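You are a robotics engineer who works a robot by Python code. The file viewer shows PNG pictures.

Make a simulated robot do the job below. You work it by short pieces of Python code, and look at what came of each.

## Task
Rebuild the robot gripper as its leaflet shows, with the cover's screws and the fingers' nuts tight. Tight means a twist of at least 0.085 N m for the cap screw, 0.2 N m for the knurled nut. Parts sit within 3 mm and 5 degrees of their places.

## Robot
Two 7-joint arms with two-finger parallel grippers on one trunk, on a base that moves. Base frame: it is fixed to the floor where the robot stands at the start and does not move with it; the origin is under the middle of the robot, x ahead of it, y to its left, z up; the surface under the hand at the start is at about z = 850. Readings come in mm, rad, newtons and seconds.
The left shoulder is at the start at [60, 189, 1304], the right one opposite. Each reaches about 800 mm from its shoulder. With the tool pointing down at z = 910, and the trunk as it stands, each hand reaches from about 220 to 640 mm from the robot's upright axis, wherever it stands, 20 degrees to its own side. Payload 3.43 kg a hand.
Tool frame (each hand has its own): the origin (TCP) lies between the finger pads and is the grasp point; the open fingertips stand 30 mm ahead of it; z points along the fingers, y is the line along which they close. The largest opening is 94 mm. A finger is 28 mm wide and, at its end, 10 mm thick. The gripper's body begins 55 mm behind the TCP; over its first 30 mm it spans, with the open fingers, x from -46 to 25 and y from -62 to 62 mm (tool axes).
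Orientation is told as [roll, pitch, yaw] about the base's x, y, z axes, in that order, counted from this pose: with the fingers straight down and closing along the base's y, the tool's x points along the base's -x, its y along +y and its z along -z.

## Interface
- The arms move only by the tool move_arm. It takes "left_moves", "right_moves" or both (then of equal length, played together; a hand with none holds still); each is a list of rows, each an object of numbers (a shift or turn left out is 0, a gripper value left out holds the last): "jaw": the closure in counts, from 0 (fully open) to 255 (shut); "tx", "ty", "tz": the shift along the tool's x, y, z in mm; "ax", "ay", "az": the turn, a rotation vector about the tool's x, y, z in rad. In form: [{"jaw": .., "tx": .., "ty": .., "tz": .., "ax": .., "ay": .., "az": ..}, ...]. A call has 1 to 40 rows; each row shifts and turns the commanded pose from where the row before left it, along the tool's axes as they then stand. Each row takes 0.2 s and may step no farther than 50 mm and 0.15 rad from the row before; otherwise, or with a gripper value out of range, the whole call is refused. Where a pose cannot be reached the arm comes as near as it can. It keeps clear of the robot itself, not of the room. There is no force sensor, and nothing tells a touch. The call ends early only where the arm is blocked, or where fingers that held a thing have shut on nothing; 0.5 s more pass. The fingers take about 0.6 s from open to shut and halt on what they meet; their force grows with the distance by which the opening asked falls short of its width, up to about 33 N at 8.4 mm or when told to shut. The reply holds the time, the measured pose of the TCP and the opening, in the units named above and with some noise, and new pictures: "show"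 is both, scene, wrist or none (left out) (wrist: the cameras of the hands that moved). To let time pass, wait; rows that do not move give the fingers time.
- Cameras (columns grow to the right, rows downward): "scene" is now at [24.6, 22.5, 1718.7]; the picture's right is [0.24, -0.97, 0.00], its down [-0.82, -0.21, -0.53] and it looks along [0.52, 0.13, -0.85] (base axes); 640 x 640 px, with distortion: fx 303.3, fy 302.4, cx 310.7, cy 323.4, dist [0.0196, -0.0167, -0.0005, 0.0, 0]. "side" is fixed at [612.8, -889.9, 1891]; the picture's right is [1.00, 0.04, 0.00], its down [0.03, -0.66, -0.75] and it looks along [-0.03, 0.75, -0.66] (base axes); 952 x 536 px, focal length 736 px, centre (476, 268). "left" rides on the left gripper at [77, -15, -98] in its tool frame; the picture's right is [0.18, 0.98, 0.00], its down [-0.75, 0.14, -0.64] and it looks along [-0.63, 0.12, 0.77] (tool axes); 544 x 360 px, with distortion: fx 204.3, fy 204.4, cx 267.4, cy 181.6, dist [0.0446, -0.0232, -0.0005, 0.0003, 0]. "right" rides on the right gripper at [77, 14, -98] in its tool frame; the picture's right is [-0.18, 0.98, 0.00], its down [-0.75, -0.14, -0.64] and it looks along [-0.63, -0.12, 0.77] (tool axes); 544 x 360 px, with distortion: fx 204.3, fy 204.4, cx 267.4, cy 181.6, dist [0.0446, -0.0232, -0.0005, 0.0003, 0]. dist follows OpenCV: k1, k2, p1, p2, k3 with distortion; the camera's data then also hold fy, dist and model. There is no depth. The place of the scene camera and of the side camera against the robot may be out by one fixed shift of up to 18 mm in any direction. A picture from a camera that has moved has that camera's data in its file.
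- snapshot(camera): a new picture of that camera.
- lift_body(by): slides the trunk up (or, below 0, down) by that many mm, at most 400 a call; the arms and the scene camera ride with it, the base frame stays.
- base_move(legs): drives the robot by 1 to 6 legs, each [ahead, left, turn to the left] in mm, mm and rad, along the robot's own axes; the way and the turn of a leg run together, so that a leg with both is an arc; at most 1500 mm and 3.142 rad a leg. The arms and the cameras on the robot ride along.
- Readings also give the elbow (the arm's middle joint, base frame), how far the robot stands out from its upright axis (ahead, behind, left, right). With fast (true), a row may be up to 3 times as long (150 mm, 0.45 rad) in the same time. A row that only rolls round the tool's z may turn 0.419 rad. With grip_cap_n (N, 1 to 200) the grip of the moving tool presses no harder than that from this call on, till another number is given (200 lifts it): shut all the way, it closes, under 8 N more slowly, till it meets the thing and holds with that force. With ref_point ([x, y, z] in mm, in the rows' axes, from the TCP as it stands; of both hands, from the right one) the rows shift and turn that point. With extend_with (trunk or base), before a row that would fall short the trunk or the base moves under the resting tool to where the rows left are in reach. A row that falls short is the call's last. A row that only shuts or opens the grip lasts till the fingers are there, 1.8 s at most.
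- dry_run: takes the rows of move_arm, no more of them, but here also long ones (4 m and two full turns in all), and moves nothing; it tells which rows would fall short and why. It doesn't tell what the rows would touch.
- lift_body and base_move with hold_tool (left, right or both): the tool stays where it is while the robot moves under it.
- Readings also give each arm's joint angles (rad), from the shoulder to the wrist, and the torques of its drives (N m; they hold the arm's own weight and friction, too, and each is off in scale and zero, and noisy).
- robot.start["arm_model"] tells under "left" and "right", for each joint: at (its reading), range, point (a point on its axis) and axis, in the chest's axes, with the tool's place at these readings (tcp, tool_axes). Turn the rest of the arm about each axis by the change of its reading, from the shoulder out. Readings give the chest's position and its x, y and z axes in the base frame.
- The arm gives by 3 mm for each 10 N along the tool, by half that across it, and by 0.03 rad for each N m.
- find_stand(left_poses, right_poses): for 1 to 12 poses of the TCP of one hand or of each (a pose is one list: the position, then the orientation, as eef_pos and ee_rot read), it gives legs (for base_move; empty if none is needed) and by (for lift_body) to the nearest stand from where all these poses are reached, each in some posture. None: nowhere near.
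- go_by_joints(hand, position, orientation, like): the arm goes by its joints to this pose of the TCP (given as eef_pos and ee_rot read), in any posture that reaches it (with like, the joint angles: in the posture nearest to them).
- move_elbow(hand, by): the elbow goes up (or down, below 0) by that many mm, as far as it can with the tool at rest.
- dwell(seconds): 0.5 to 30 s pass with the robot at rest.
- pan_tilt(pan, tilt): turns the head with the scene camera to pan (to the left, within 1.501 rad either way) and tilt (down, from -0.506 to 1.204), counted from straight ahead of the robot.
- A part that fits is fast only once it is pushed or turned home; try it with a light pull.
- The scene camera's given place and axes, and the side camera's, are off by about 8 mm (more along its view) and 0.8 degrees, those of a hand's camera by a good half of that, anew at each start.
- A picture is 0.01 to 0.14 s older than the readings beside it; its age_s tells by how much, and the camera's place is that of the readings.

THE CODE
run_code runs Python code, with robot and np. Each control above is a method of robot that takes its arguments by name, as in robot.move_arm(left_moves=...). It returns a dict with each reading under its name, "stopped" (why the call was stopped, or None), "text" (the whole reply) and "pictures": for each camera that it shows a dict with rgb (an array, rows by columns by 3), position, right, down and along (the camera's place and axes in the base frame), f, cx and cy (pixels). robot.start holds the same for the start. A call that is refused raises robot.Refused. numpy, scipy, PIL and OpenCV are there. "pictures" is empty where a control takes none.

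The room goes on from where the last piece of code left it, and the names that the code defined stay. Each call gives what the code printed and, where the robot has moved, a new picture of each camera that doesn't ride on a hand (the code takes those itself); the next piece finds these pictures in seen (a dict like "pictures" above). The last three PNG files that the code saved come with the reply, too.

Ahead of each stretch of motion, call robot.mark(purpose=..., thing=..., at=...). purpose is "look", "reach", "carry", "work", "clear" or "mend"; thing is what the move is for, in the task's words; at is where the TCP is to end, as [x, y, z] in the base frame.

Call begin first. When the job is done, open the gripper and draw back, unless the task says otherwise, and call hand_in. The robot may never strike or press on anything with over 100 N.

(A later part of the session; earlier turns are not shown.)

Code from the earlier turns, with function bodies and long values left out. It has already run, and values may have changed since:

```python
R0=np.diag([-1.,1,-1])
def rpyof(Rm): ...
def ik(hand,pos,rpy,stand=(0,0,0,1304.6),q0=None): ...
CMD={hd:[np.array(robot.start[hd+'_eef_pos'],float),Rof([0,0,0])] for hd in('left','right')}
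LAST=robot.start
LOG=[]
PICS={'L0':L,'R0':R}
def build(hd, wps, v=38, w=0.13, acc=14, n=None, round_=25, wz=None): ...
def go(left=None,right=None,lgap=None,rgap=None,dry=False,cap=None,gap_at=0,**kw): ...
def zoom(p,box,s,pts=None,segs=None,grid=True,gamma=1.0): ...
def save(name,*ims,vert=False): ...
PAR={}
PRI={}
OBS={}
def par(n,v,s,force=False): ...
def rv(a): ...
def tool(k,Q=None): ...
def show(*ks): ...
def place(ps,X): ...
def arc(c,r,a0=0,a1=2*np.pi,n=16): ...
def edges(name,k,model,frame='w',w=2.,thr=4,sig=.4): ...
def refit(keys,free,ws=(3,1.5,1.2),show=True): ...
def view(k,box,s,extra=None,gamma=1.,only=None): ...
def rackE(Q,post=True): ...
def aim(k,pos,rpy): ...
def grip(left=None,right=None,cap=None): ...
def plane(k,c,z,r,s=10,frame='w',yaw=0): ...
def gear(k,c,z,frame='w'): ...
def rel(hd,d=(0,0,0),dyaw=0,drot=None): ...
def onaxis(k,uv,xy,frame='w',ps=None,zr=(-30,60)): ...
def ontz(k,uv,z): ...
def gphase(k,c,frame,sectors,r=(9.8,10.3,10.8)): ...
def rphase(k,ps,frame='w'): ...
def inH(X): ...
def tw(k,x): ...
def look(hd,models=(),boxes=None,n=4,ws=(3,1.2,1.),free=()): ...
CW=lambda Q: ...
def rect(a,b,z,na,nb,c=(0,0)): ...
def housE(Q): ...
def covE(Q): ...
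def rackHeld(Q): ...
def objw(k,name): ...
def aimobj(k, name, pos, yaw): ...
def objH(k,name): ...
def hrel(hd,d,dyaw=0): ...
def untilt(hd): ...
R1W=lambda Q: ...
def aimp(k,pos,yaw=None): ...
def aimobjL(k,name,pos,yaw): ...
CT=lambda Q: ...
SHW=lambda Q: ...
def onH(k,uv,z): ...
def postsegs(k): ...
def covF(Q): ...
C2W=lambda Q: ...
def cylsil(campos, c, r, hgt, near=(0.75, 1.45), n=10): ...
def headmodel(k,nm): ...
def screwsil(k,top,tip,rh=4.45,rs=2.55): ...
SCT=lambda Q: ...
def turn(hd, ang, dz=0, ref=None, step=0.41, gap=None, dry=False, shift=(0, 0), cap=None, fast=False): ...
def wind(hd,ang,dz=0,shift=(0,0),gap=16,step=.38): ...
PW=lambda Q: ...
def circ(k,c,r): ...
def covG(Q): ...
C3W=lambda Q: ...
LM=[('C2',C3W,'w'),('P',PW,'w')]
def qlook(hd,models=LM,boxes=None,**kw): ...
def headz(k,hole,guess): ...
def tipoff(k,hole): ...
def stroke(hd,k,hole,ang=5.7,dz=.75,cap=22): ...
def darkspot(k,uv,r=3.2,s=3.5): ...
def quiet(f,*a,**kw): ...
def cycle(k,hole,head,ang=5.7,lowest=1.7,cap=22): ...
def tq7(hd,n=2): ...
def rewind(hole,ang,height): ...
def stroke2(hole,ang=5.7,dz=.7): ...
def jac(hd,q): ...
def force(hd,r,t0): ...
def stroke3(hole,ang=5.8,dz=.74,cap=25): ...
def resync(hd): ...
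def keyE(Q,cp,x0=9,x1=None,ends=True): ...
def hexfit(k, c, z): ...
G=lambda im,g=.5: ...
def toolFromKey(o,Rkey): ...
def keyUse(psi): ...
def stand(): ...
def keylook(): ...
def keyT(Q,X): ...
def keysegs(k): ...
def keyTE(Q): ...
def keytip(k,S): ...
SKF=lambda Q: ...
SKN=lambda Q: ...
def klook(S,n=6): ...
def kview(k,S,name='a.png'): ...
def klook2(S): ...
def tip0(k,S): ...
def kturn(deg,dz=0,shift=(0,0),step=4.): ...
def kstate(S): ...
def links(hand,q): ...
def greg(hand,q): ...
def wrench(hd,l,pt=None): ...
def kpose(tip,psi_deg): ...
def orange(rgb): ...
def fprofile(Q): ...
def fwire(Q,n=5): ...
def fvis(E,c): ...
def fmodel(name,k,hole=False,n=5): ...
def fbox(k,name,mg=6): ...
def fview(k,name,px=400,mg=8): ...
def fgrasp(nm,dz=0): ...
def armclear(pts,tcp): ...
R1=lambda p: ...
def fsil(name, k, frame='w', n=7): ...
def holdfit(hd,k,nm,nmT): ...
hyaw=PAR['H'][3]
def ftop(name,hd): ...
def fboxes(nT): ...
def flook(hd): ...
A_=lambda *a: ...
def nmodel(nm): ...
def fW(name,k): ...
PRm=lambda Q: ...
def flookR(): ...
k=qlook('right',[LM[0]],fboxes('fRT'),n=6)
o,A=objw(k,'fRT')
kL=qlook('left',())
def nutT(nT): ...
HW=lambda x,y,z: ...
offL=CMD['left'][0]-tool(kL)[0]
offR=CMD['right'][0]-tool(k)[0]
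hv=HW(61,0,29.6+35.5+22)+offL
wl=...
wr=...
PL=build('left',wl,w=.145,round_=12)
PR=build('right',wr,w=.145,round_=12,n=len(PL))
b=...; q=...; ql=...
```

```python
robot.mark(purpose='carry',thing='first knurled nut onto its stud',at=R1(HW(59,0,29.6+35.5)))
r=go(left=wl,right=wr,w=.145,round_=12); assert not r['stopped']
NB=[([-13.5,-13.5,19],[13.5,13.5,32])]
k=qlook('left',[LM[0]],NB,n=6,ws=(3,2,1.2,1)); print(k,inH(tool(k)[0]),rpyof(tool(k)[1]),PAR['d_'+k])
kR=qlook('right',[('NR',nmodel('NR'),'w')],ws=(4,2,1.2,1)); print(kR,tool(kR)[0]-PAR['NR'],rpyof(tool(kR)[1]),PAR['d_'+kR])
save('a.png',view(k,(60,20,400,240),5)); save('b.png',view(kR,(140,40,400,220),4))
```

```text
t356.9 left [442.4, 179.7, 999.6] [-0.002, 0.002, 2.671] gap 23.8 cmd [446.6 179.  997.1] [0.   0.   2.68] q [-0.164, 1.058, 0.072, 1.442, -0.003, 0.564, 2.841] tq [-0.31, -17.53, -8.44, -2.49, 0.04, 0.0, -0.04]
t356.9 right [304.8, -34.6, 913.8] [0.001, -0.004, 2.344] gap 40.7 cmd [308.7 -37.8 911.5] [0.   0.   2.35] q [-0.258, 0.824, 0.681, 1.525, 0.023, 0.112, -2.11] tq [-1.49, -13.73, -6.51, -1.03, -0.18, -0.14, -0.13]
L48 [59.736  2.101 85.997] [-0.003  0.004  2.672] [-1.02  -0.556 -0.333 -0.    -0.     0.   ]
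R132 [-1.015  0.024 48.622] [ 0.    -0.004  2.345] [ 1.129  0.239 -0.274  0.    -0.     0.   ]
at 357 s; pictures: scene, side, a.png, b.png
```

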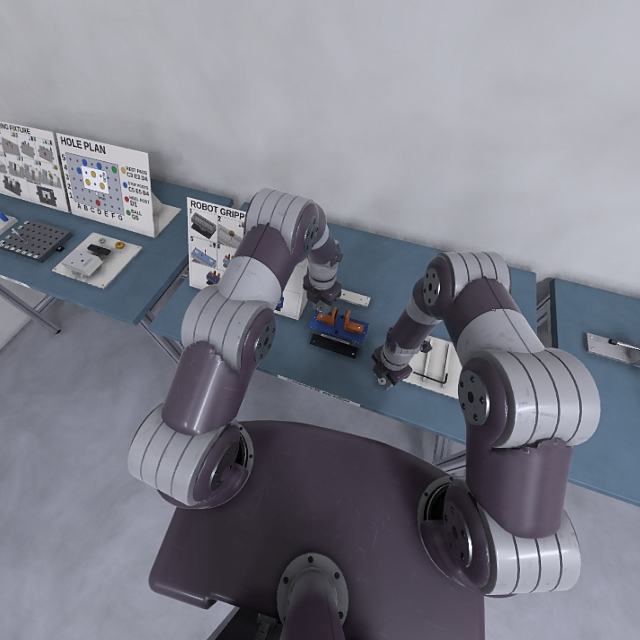

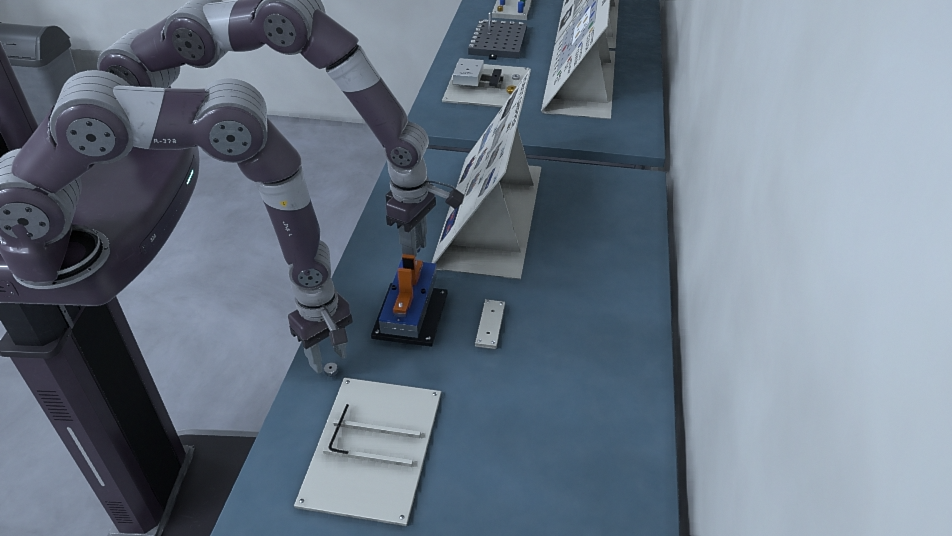

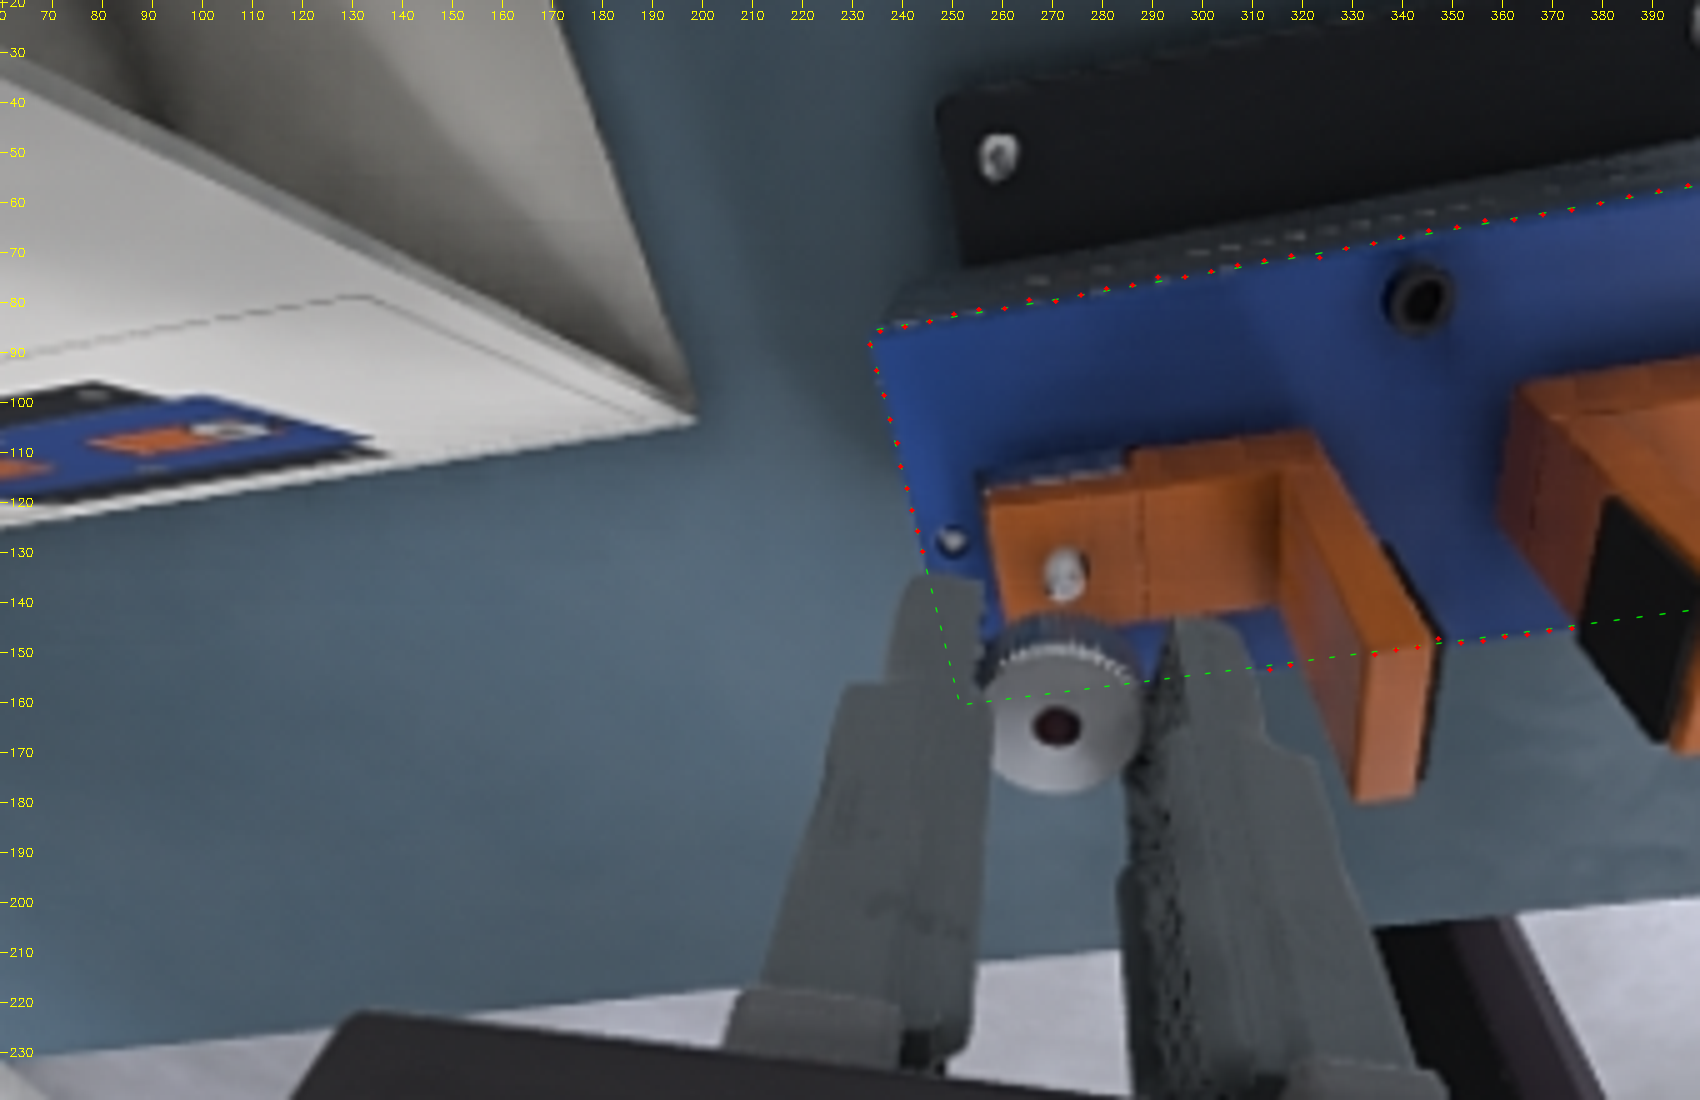

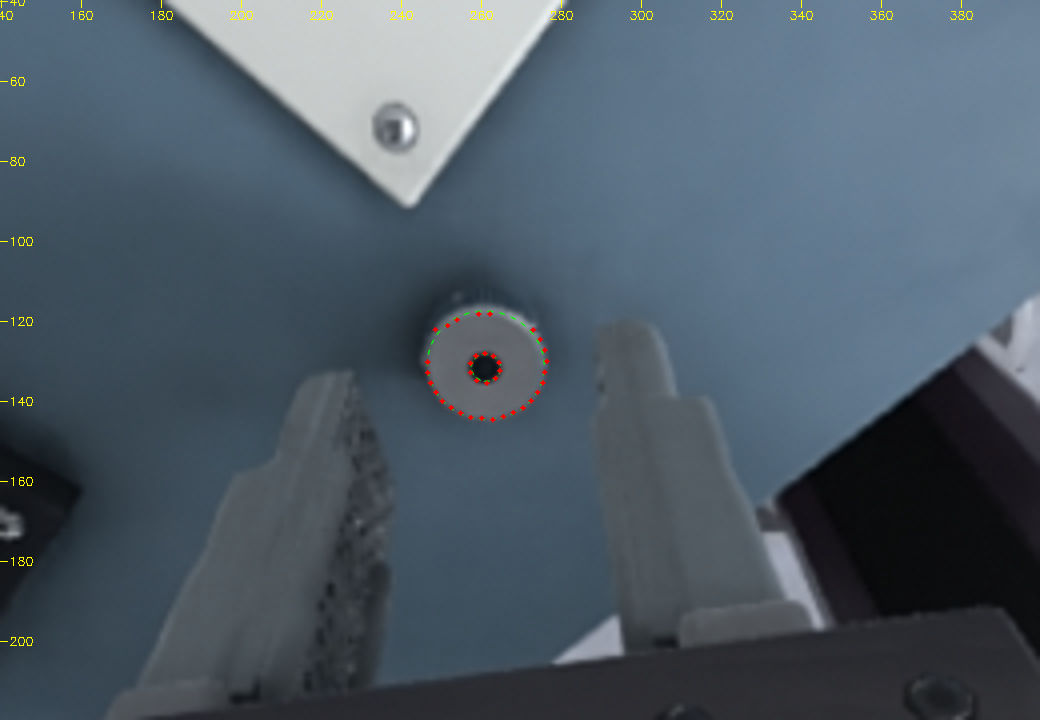

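```python
for key in [x for x in OBS if x.startswith('GL@') or x.startswith('GR@')]: OBS.pop(key)
par('GL',np.r_[HW(58.5,0,22),hyaw-np.pi-.02,0,0],[2,1,1,.05,.02,.03],force=True)
par('GR',np.r_[HW(-58.5,0,22),hyaw,0,0],[2,1,1,.05,.02,.03],force=True)
for nm in('GL','GR'): edges(nm,k,fmodel(nm,k,n=7),w=2.5)
refit(['GL@'+k,'GR@'+k],['GL','GR'],ws=(2.5,1.5,1.2,1))
for nm in('GL','GR'): print(nm,inH(PAR[nm][:3]),(PAR[nm][3]-hyaw+np.pi/2)%np.pi-np.pi/2,PAR[nm][4:])
print(onH(k,A_(272.3,136.3),29.6))
def studsegs(k,c): return [circ(k,HW(c[0],c[1],29.6),2.1),circ(k,HW(c[0],c[1],28),3),circ(k,HW(c[0],c[1],22),3)]
c=onH(k,A_(272.3,136.3),29.6)
save('a.png',view(k,(230,60,470,200),7,only=['GL','GR'])); save('b.png',zoom(PICS[k],(258,120,288,148),26),zoom(PICS[k],(258,120,288,148),26,segs=studsegs(k,c)))
```

```text
{'GL@L48': (88, 0.2), 'GR@L48': (85, 0.27)}
GL [58.316  1.112 22.112] -0.02647219251953903 [ 0.017 -0.016]
GR [-60.11    0.575  21.393] 0.0007249450456858764 [-0.012 -0.01 ]
[58.657 -0.007 29.6  ]
at 357 s; pictures: a.png, b.png
```

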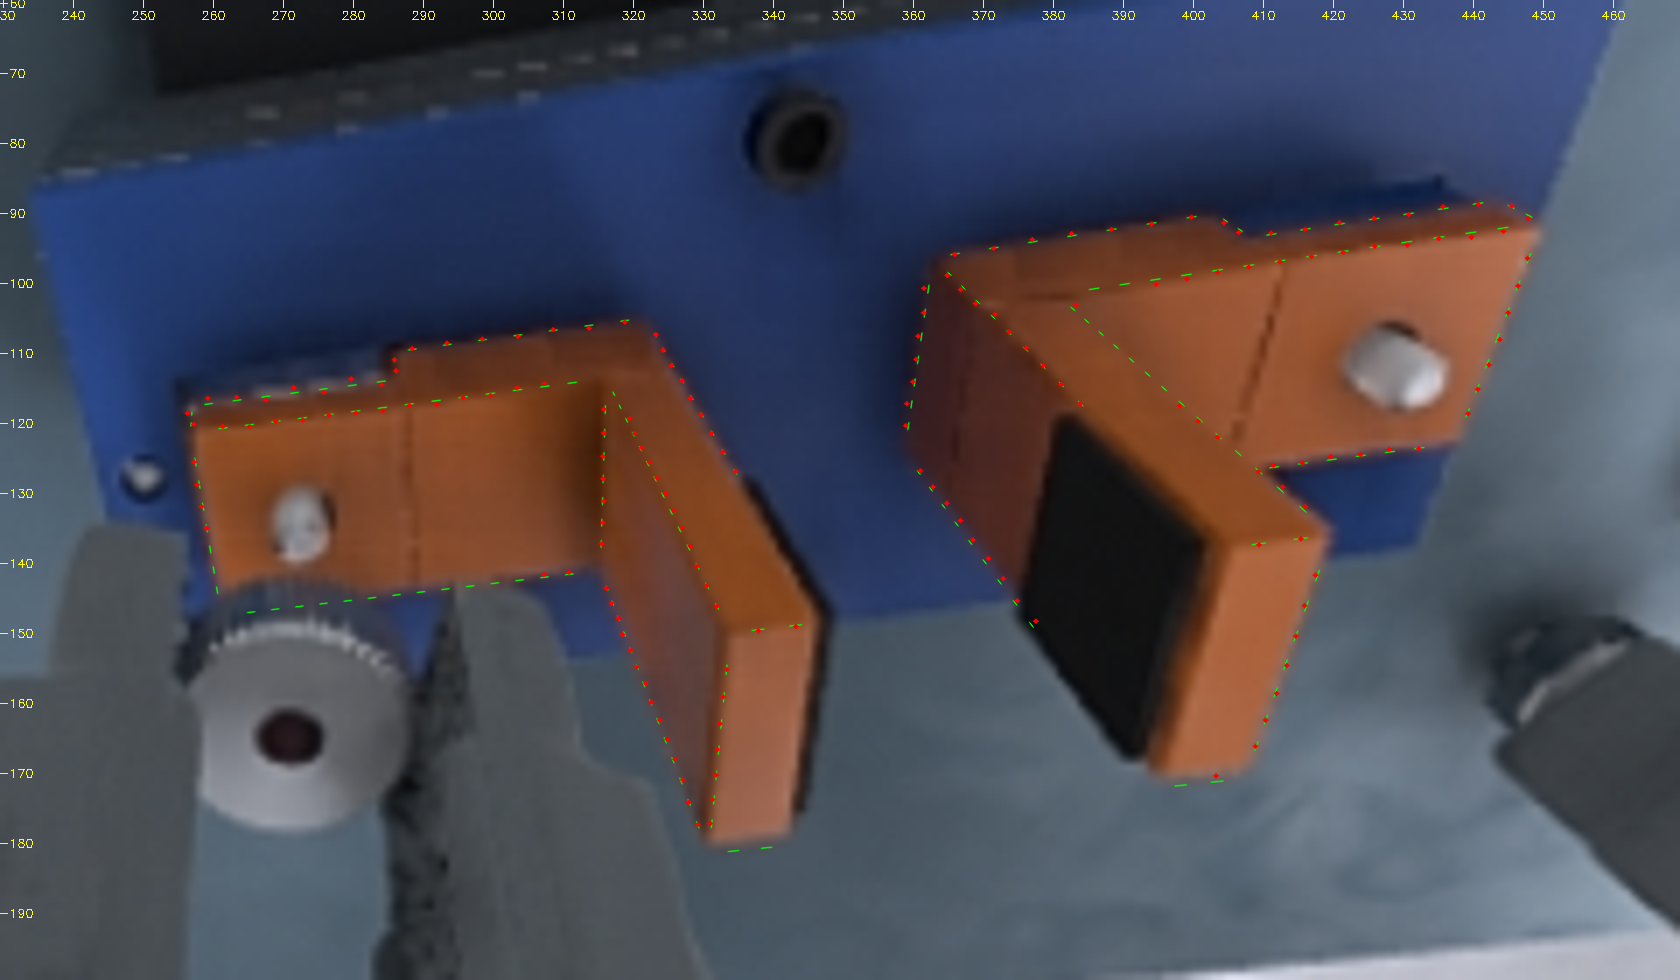

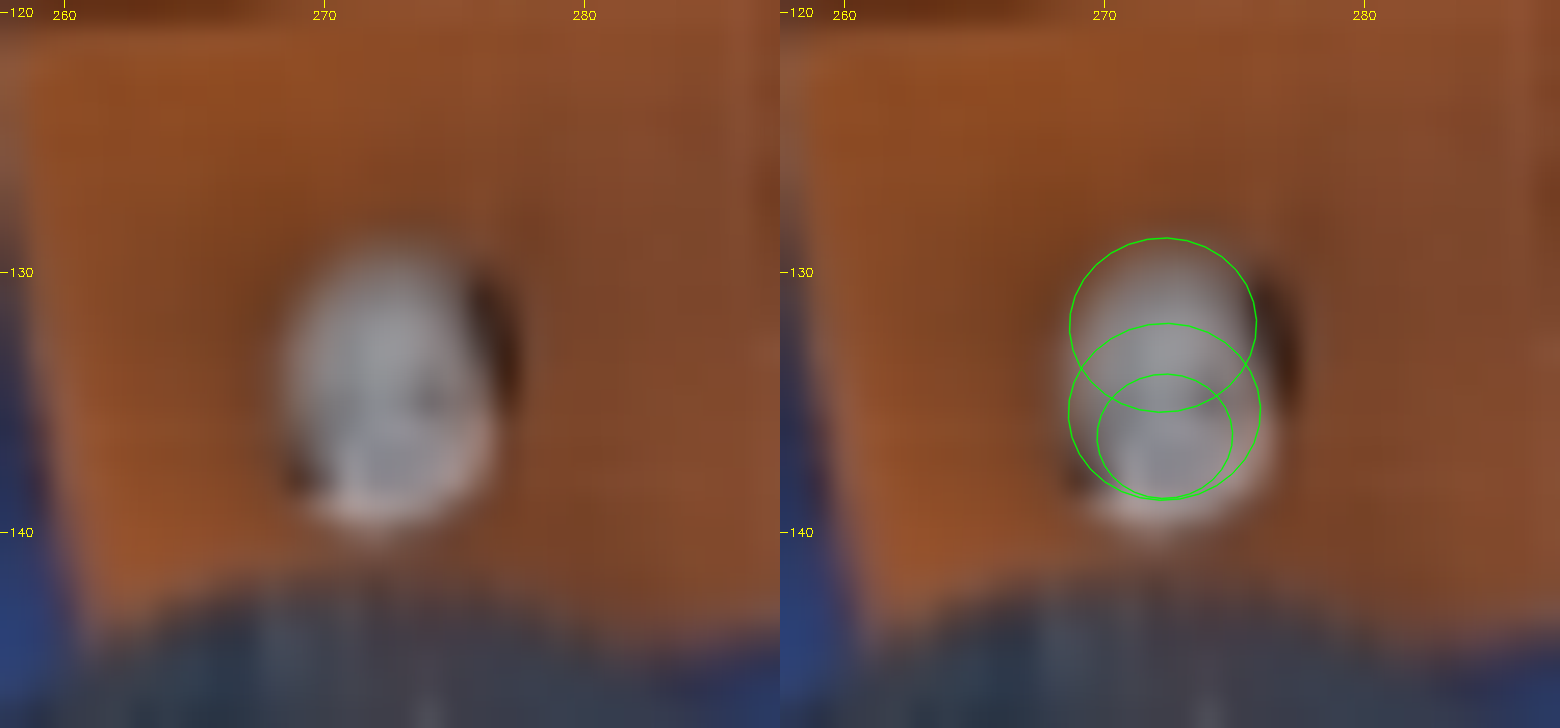

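```python
ST={'left':np.array([58.65,.55,29.6])}
NT=dict(left='nLT',right='nRT'); GN=dict(left='GL',right='GR'); GN0={'GL':PAR['GL'].copy()}
def nbot(hd,k): return tw(k,(PAR[NT[hd]]-[0,0,15])@R0)
def nlook(hd,fin=True,verbose=True):
    nT=NT[hd]; g=GN[hd]
    k=qlook(hd,[LM[0]],NB,n=5,ws=(3,2,1.2,1))
    if fin:
        edges(g,k,fmodel(g,k,n=7),w=2); refit([g+'@'+k,'C2@'+k],['d_'+k],ws=(1.5,1.2,1),show=False)
    for key in [x for x in OBS if x.startswith(nT+'@')]: OBS.pop(key)
    edges(nT,k,nutT(nT),frame='t',w=2); refit([nT+'@'+k],[nT],ws=(2,1.2,1),show=False)
    e=inH(nbot(hd,k))-ST[hd]
    print(k,'nut in hand',PAR[nT],'bottom vs stud tip',e,'rpy',rpyof(tool(k)[1]),'F',wrench(hd,LAST)[0][:3],'tq',LAST[hd+'_joint torques']); return k,e
e=inH(nbot('left',k))-ST['left']; print(e)
gR=aim(kR,PAR['NR']+[0,0,20.5],[0,0,2.35]); gR=(gR[0],CMD['right'][1])
r=go(left=[hrel('left',(-e[0],-e[1],-8)),hrel('left',(-e[0],-e[1],-e[2]+1.5))],right=[gR],rgap=34,acc=5,round_=3)
k,e=nlook('left')
kR=qlook('right',[('NR',nmodel('NR'),'w')],ws=(4,2,1.2,1)); print(kR,tool(kR)[0]-PAR['NR'],(PAR['NR']-tool(kR)[0])@tool(kR)[1],rpyof(tool(kR)[1]))
save('a.png',view(k,(210,50,400,220),5),view(kR,(200,80,330,220),5))
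```

```text
[ 1.624  2.066 20.884]
t358.6 left [444.7, 178.1, 981.0] [-0.002, 0.002, 2.671] gap 23.8 cmd [448.4 177.1 977.7] [0.   0.   2.68] q [-0.166, 1.11, 0.077, 1.398, -0.003, 0.552, 2.843] tq [-0.11, -17.02, -8.59, -2.55, 0.06, 0.06, -0.05]
t358.6 right [308.4, -32.9, 886.1] [0.001, -0.004, 2.344] gap 33.5 cmd [309.7 -37.8 883.4] [0.   0.   2.35] q [-0.257, 0.918, 0.679, 1.449, 0.028, 0.096, -2.119] tq [-1.25, -14.35, -6.44, -0.72, -0.05, -0.14, -0.17]
L49 nut in hand [  0.65   -0.222 -20.55 ] bottom vs stud tip [ 0.563 -0.68   1.69 ] rpy [-0.002  0.002  2.669] F [ 0.996  0.223 -0.529] tq [-0.11, -17.02, -8.59, -2.55, 0.06, 0.06, -0.05]
R133 [ 0.992 -0.026 21.23 ] [-0.61   0.689 21.234] [ 0.    -0.005  2.344]
at 359 s; pictures: scene, side, a.png
```

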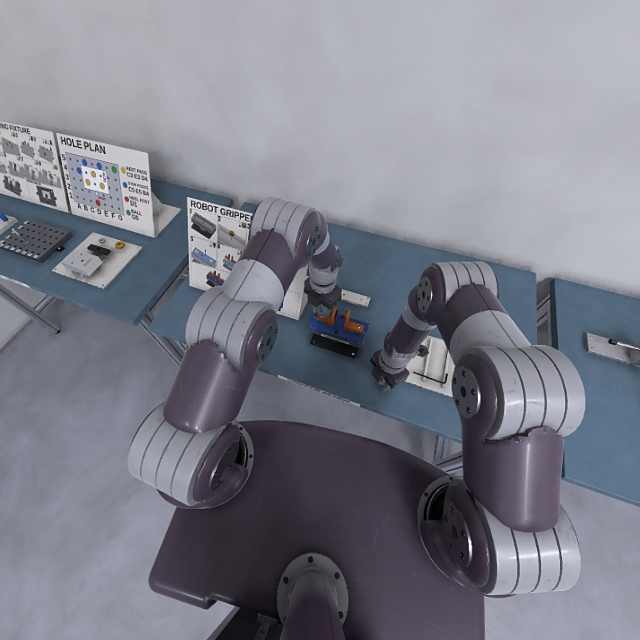

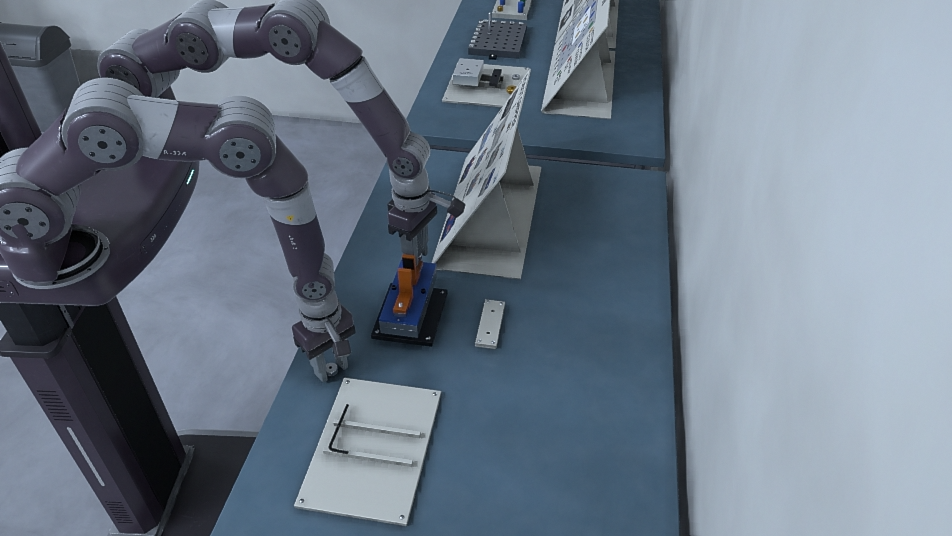

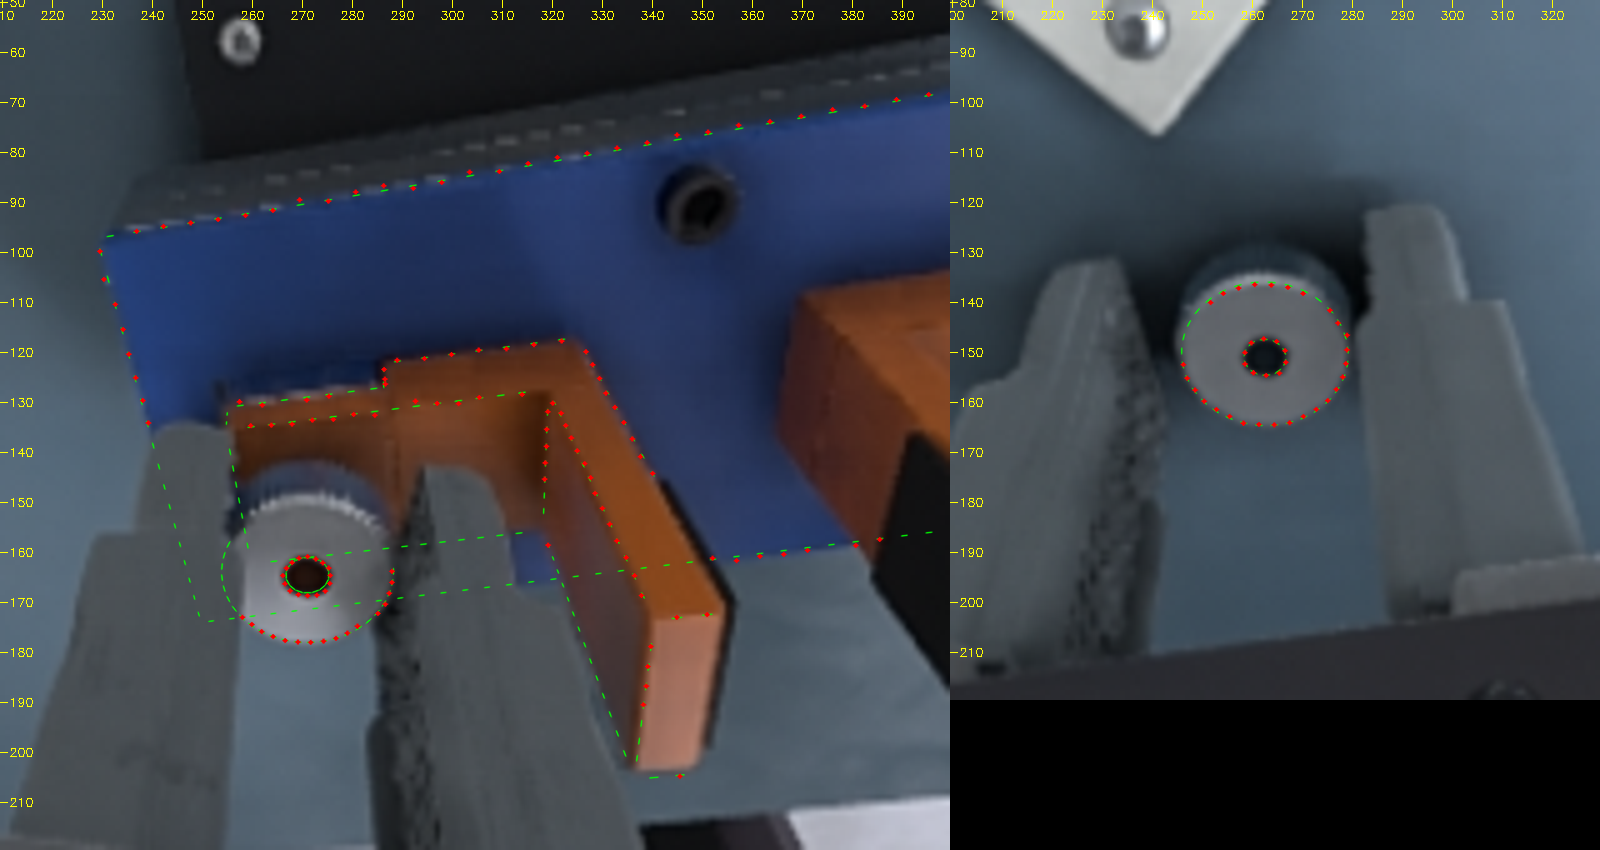

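```python
r=quiet(go,left=[hrel('left',(-.5,.55,-1)),hrel('left',(-.5,.55,-3.6))],right=[rel('right',(-.5,0,-.5))],rgap=0,n=4,round_=.3)
k,e=nlook('left'); print(LAST['right_finger_gap'])
kR=qlook('right',()); par('nRT',[0,0,-20.8],[1,1,.3],force=True)
edges('nRT',kR,nutT('nRT'),frame='t',w=2); refit(['nRT@'+kR],['nRT'],ws=(2,1.2,1)); show('nRT')
save('a.png',view(k,(210,50,400,220),5),view(kR,(200,80,330,220),5))
```

```text
L50 nut in hand [  0.666  -0.235 -20.551] bottom vs stud tip [-0.771  0.024 -1.226] rpy [-0.004  0.003  2.673] F [ 1.878 -0.27  -1.193] tq [-0.44, -17.03, -8.52, -2.76, 0.08, -0.03, -0.09]
23.8
{'nRT@R134': (30, 0.2)}
nRT [  0.832  -0.226 -20.736] sd [0.206 0.108 0.287]
at 360 s; pictures: scene, side, a.png
```

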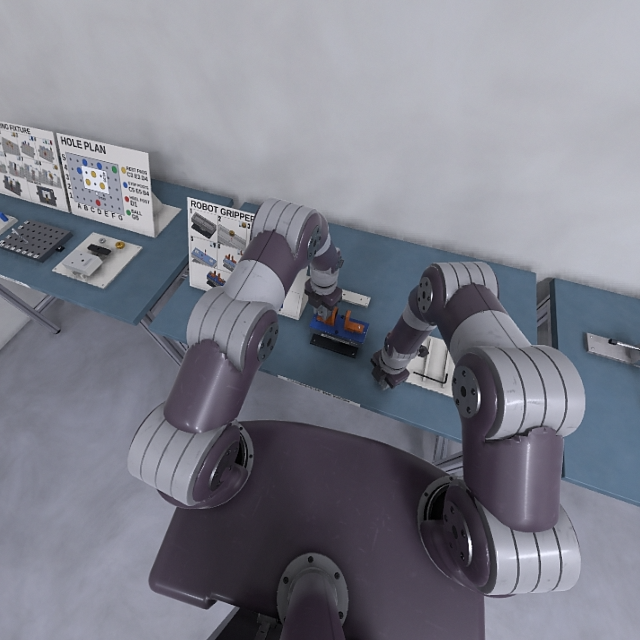

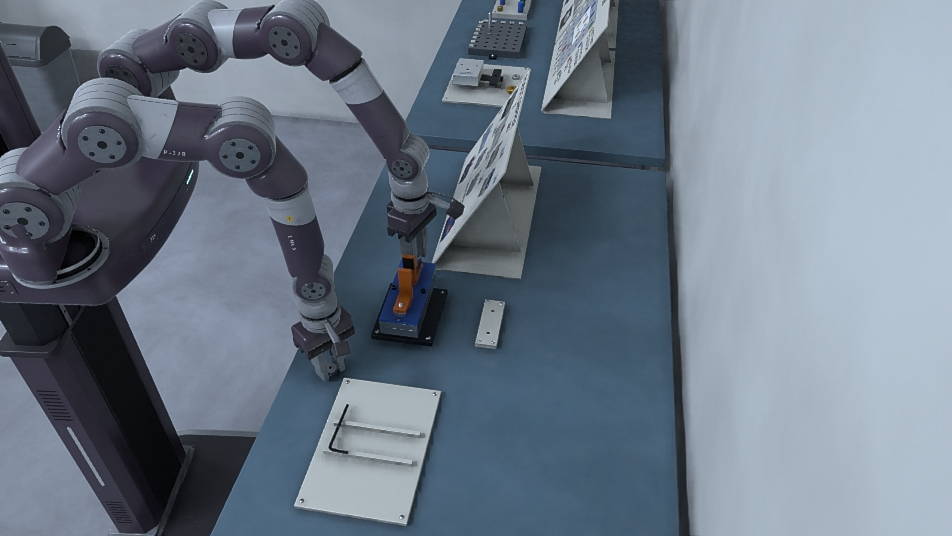

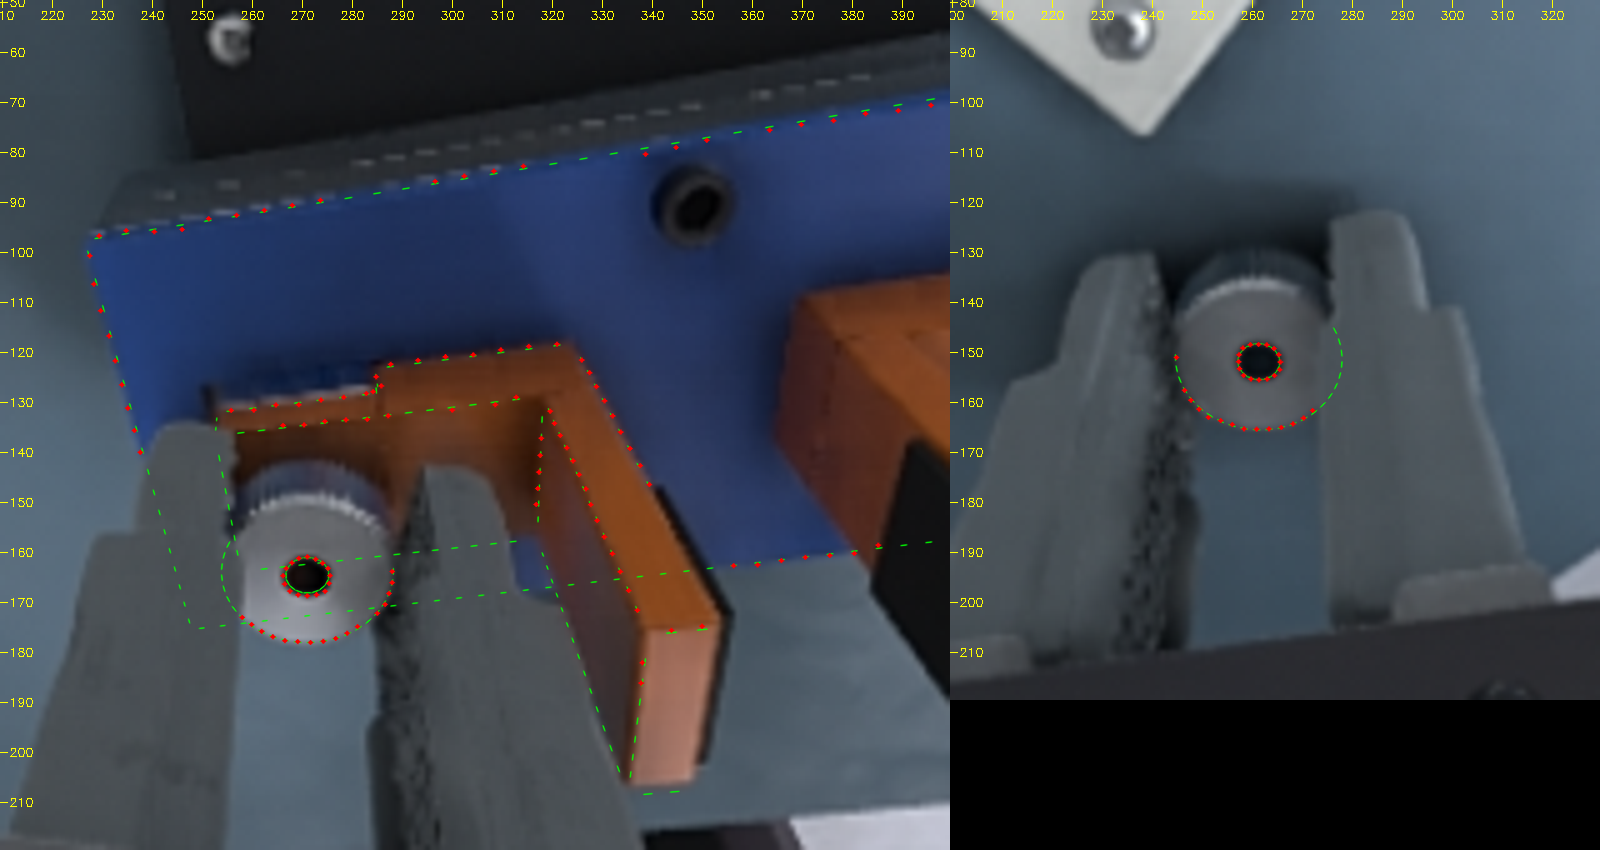

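```python
r=quiet(go,left=[hrel('left',(.55,0,-.4)),hrel('left',(.55,0,-1.8))],n=3,round_=.2)
k,e=nlook('left')
print([(l['t'],l['right_eef_pos'][2],l['right_finger_gap'],l['right_joint angles'][6]) for l in LOG if 92<l['t']<186])
```

```text
L51 nut in hand [  0.608  -0.226 -20.516] bottom vs stud tip [-0.218 -0.711 -2.884] rpy [-0.003  0.002  2.673] F [ 2.565  2.089 -3.26 ] tq [1.05, -15.84, -8.28, -2.69, -0.12, -0.22, -0.05]
[(93.4, 967.5, 8.9, -2.81), (94.4, 961.7, 8.9, -2.801), (95.7, 956.1, 8.9, -2.803), (96.9, 953.6, 8.9, -2.805), (100.6, 951.1, 8.7, 2.801), (105.2, 954.1, 17.6, -2.906), (105.9, 953.7, 8.9, -2.906), (109.5, 952.0, 8.9, 2.801), (113.8, 952.2, 18.3, -2.913), (114.8, 952.5, 8.4, -2.908), (118.4, 952.1, 8.4, 2.786), (122.7, 951.5, 18.5, -2.906), (123.5, 951.7, 8.9, -2.929), (127.1, 950.2, 8.8, 2.81), (131.4, 950.5, 17.7, -2.902), (132.4, 951.5, 9.0, -2.894), (136.0, 949.5, 9.0, 2.796), (140.2, 949.3, 18.1, -2.897), (140.8, 949.4, 8.6, -2.923), (144.6, 949.0, 8.7, 2.793), (149.0, 949.2, 17.6, -2.906), (149.5, 948.8, 8.5, -2.902), (153.1, 948.6, 8.6, 2.786), (157.3, 949.7, 17.6, -2.897), (158.0, 949.8, 12.6, -2.922), (158.6, 949.8, 8.7, -2.911), (162.2, 950.2, 8.9, 2.789), (162.7, 950.2, 8.9, 2.789), (163.2, 950.2, 8.9, 2.787), (163.7, 950.2, 8.9, 2.787), (164.2, 950.2, 8.9, 2.787), (165.5, 950.2, 8.9, 2.869), (166.0, 950.2, 8.9, 2.873), (167.2, 950.2, 8.8, 2.941), (167.7, 950.2, 8.8, 2.944), (172.2, 950.0, 17.5, -2.901), (172.8, 949.2, 8.6, -2.889), (176.4, 949.4, 9.1, 2.789), (177.6, 952.4, 8.5, 2.798), (178.1, 952.6, 8.5, 2.798), (178.7, 952.7, 8.5, 2.789), (183.0, 951.0, 17.5, -2.896), (183.6, 951.4, 8.1, -2.922)]
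at 361 s; pictures: scene, side
```

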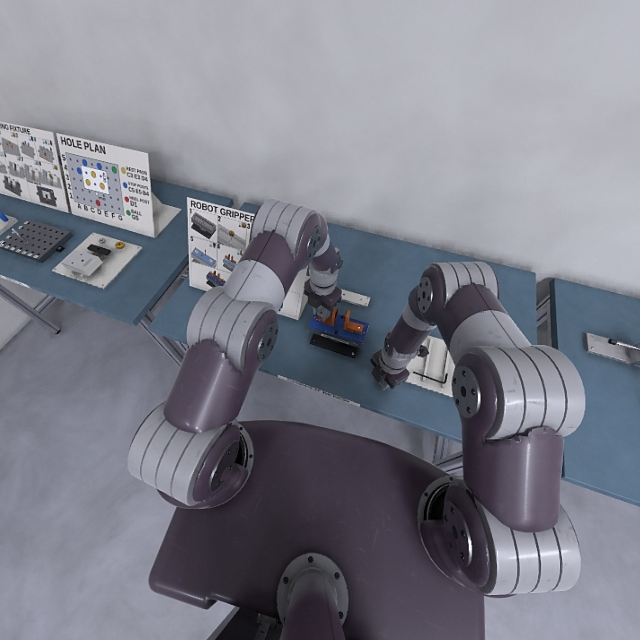

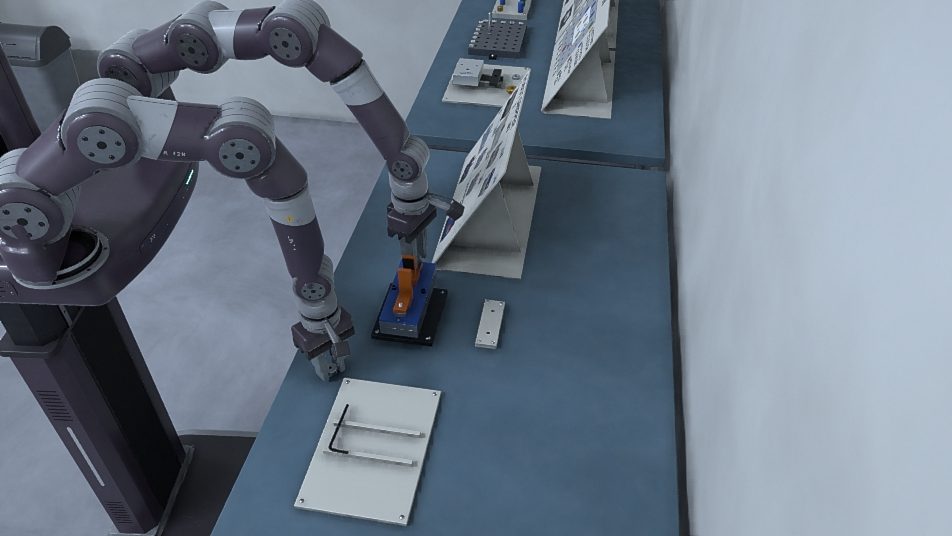

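```python
robot.mark(purpose='work',thing='first knurled nut',at=R1(HW(58.6,0,21.8+35.5)))
def nref(hd): return (PAR[NT[hd]]@R0)[:2]
r=turn('left',5.68,1.2,ref=nref('left'),step=.39,shift=(-.4,-.3),cap=200)
k,e=nlook('left',fin=False)
save('a.png',view(k,(110,30,400,230),5))
```

```text
t364.7 left [443.9, 178.0, 974.6] [0.0, -0.002, -3.007] gap 23.8 cmd [447.7 177.3 971.1] [ 0.  0. -3.] q [-0.162, 1.08, 0.183, 1.316, 0.0, 0.564, -2.843] tq [-0.52, -15.57, -7.84, -2.42, 0.11, 0.01, -0.06]
L52 nut in hand [  0.836  -0.154 -20.527] bottom vs stud tip [ 0.392  0.756 -4.541] rpy [-0.001 -0.002 -3.009] F [-0.141 -0.415 -2.444] tq [-0.52, -15.57, -7.84, -2.42, 0.11, 0.01, -0.06]
at 365 s; pictures: scene, side, a.png
```

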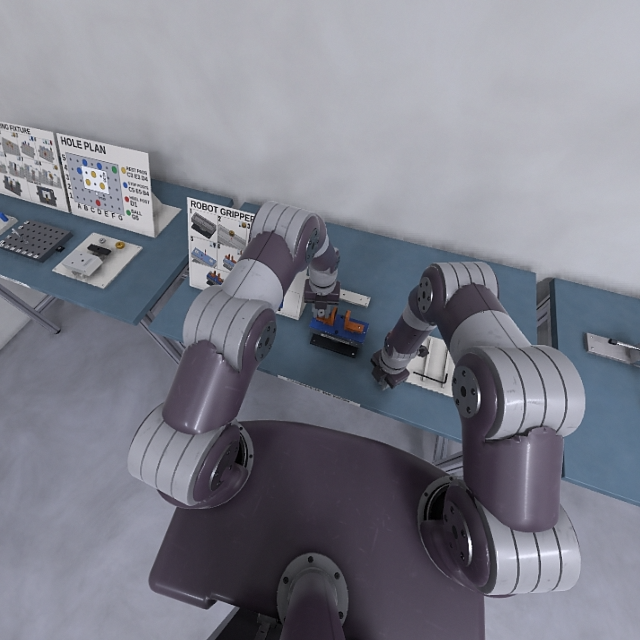

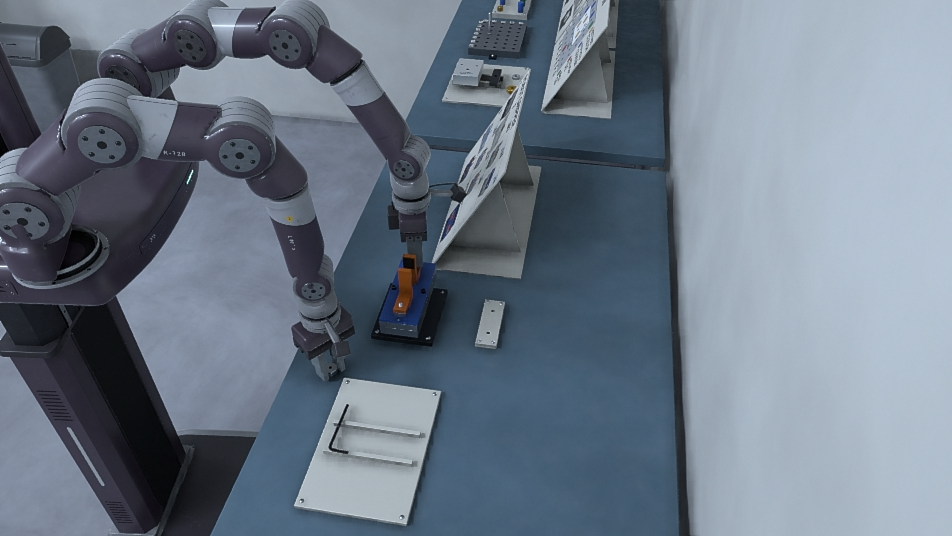

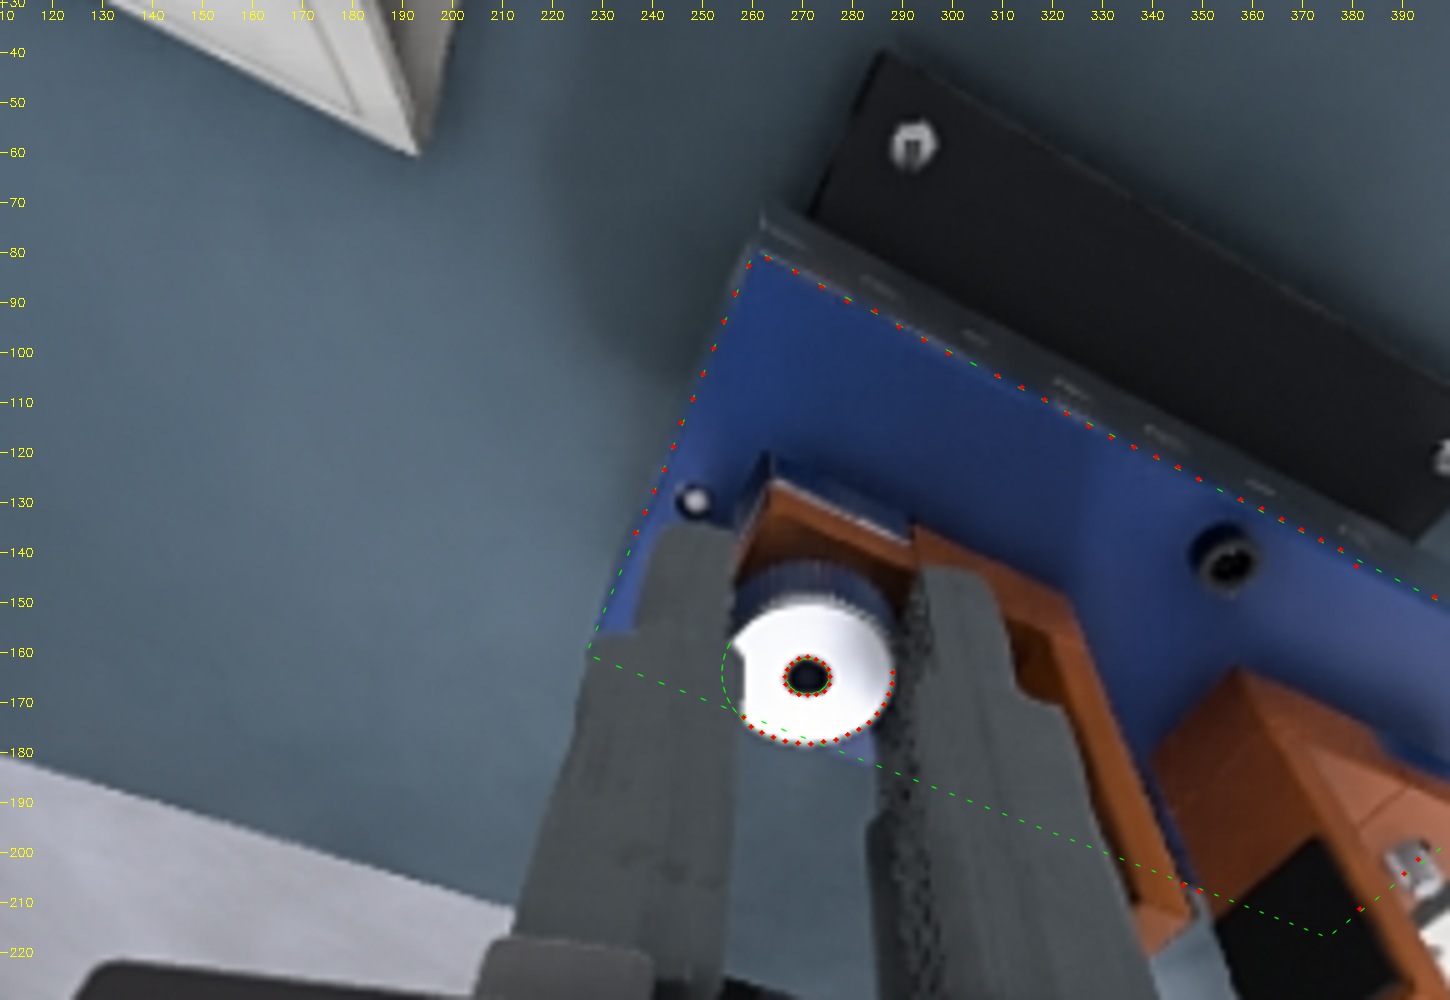

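```python
def nwind(hd,k,ang=5.7,dz=0,out=.3):
    d=(tw(k,PAR[NT[hd]]@R0)-tool(k)[0])[:2]+rv([0,0,hyaw])[:2,0]*out*(1 if hd=='left' else -1)
    r=quiet(wind,hd,-ang,dz,d,30); assert not r['stopped'],r['stopped']
    PRI[NT[hd]][1][:]=[2,2,.8]; PAR[NT[hd]][:2]=0
    k=qlook(hd,[LM[0]],NB,n=5,ws=(3,2,1.2,1)); nT=NT[hd]
    for key in [x for x in OBS if x.startswith(nT+'@')]: OBS.pop(key)
    edges(nT,k,nutT(nT),frame='t',w=3); refit([nT+'@'+k],[nT],ws=(3,2,1.2,1),show=False)
    e=inH(nbot(hd,k))-ST[hd]
    print(k,'open: gap',LAST[hd+'_finger_gap'],'q7',LAST[hd+'_joint angles'][6],'nut in hand',PAR[nT],'nut',e,'tcp',inH(tool(k)[0]),'F',wrench(hd,LAST)[0][:3],'t7',LAST[hd+'_joint torques'][6]); return k,e
k,e=nwind('left',k)
save('a.png',view(k,(180,60,400,230),6))
```

```text
L53 open: gap 29.7 q7 2.866 nut in hand [  0.953  -0.301 -20.777] nut [ 1.173  0.52  -5.892] tcp [59.295  0.198 59.484] F [ 0.302  0.331 -0.576] t7 -0.12
at 369 s; pictures: scene, side, a.png
```

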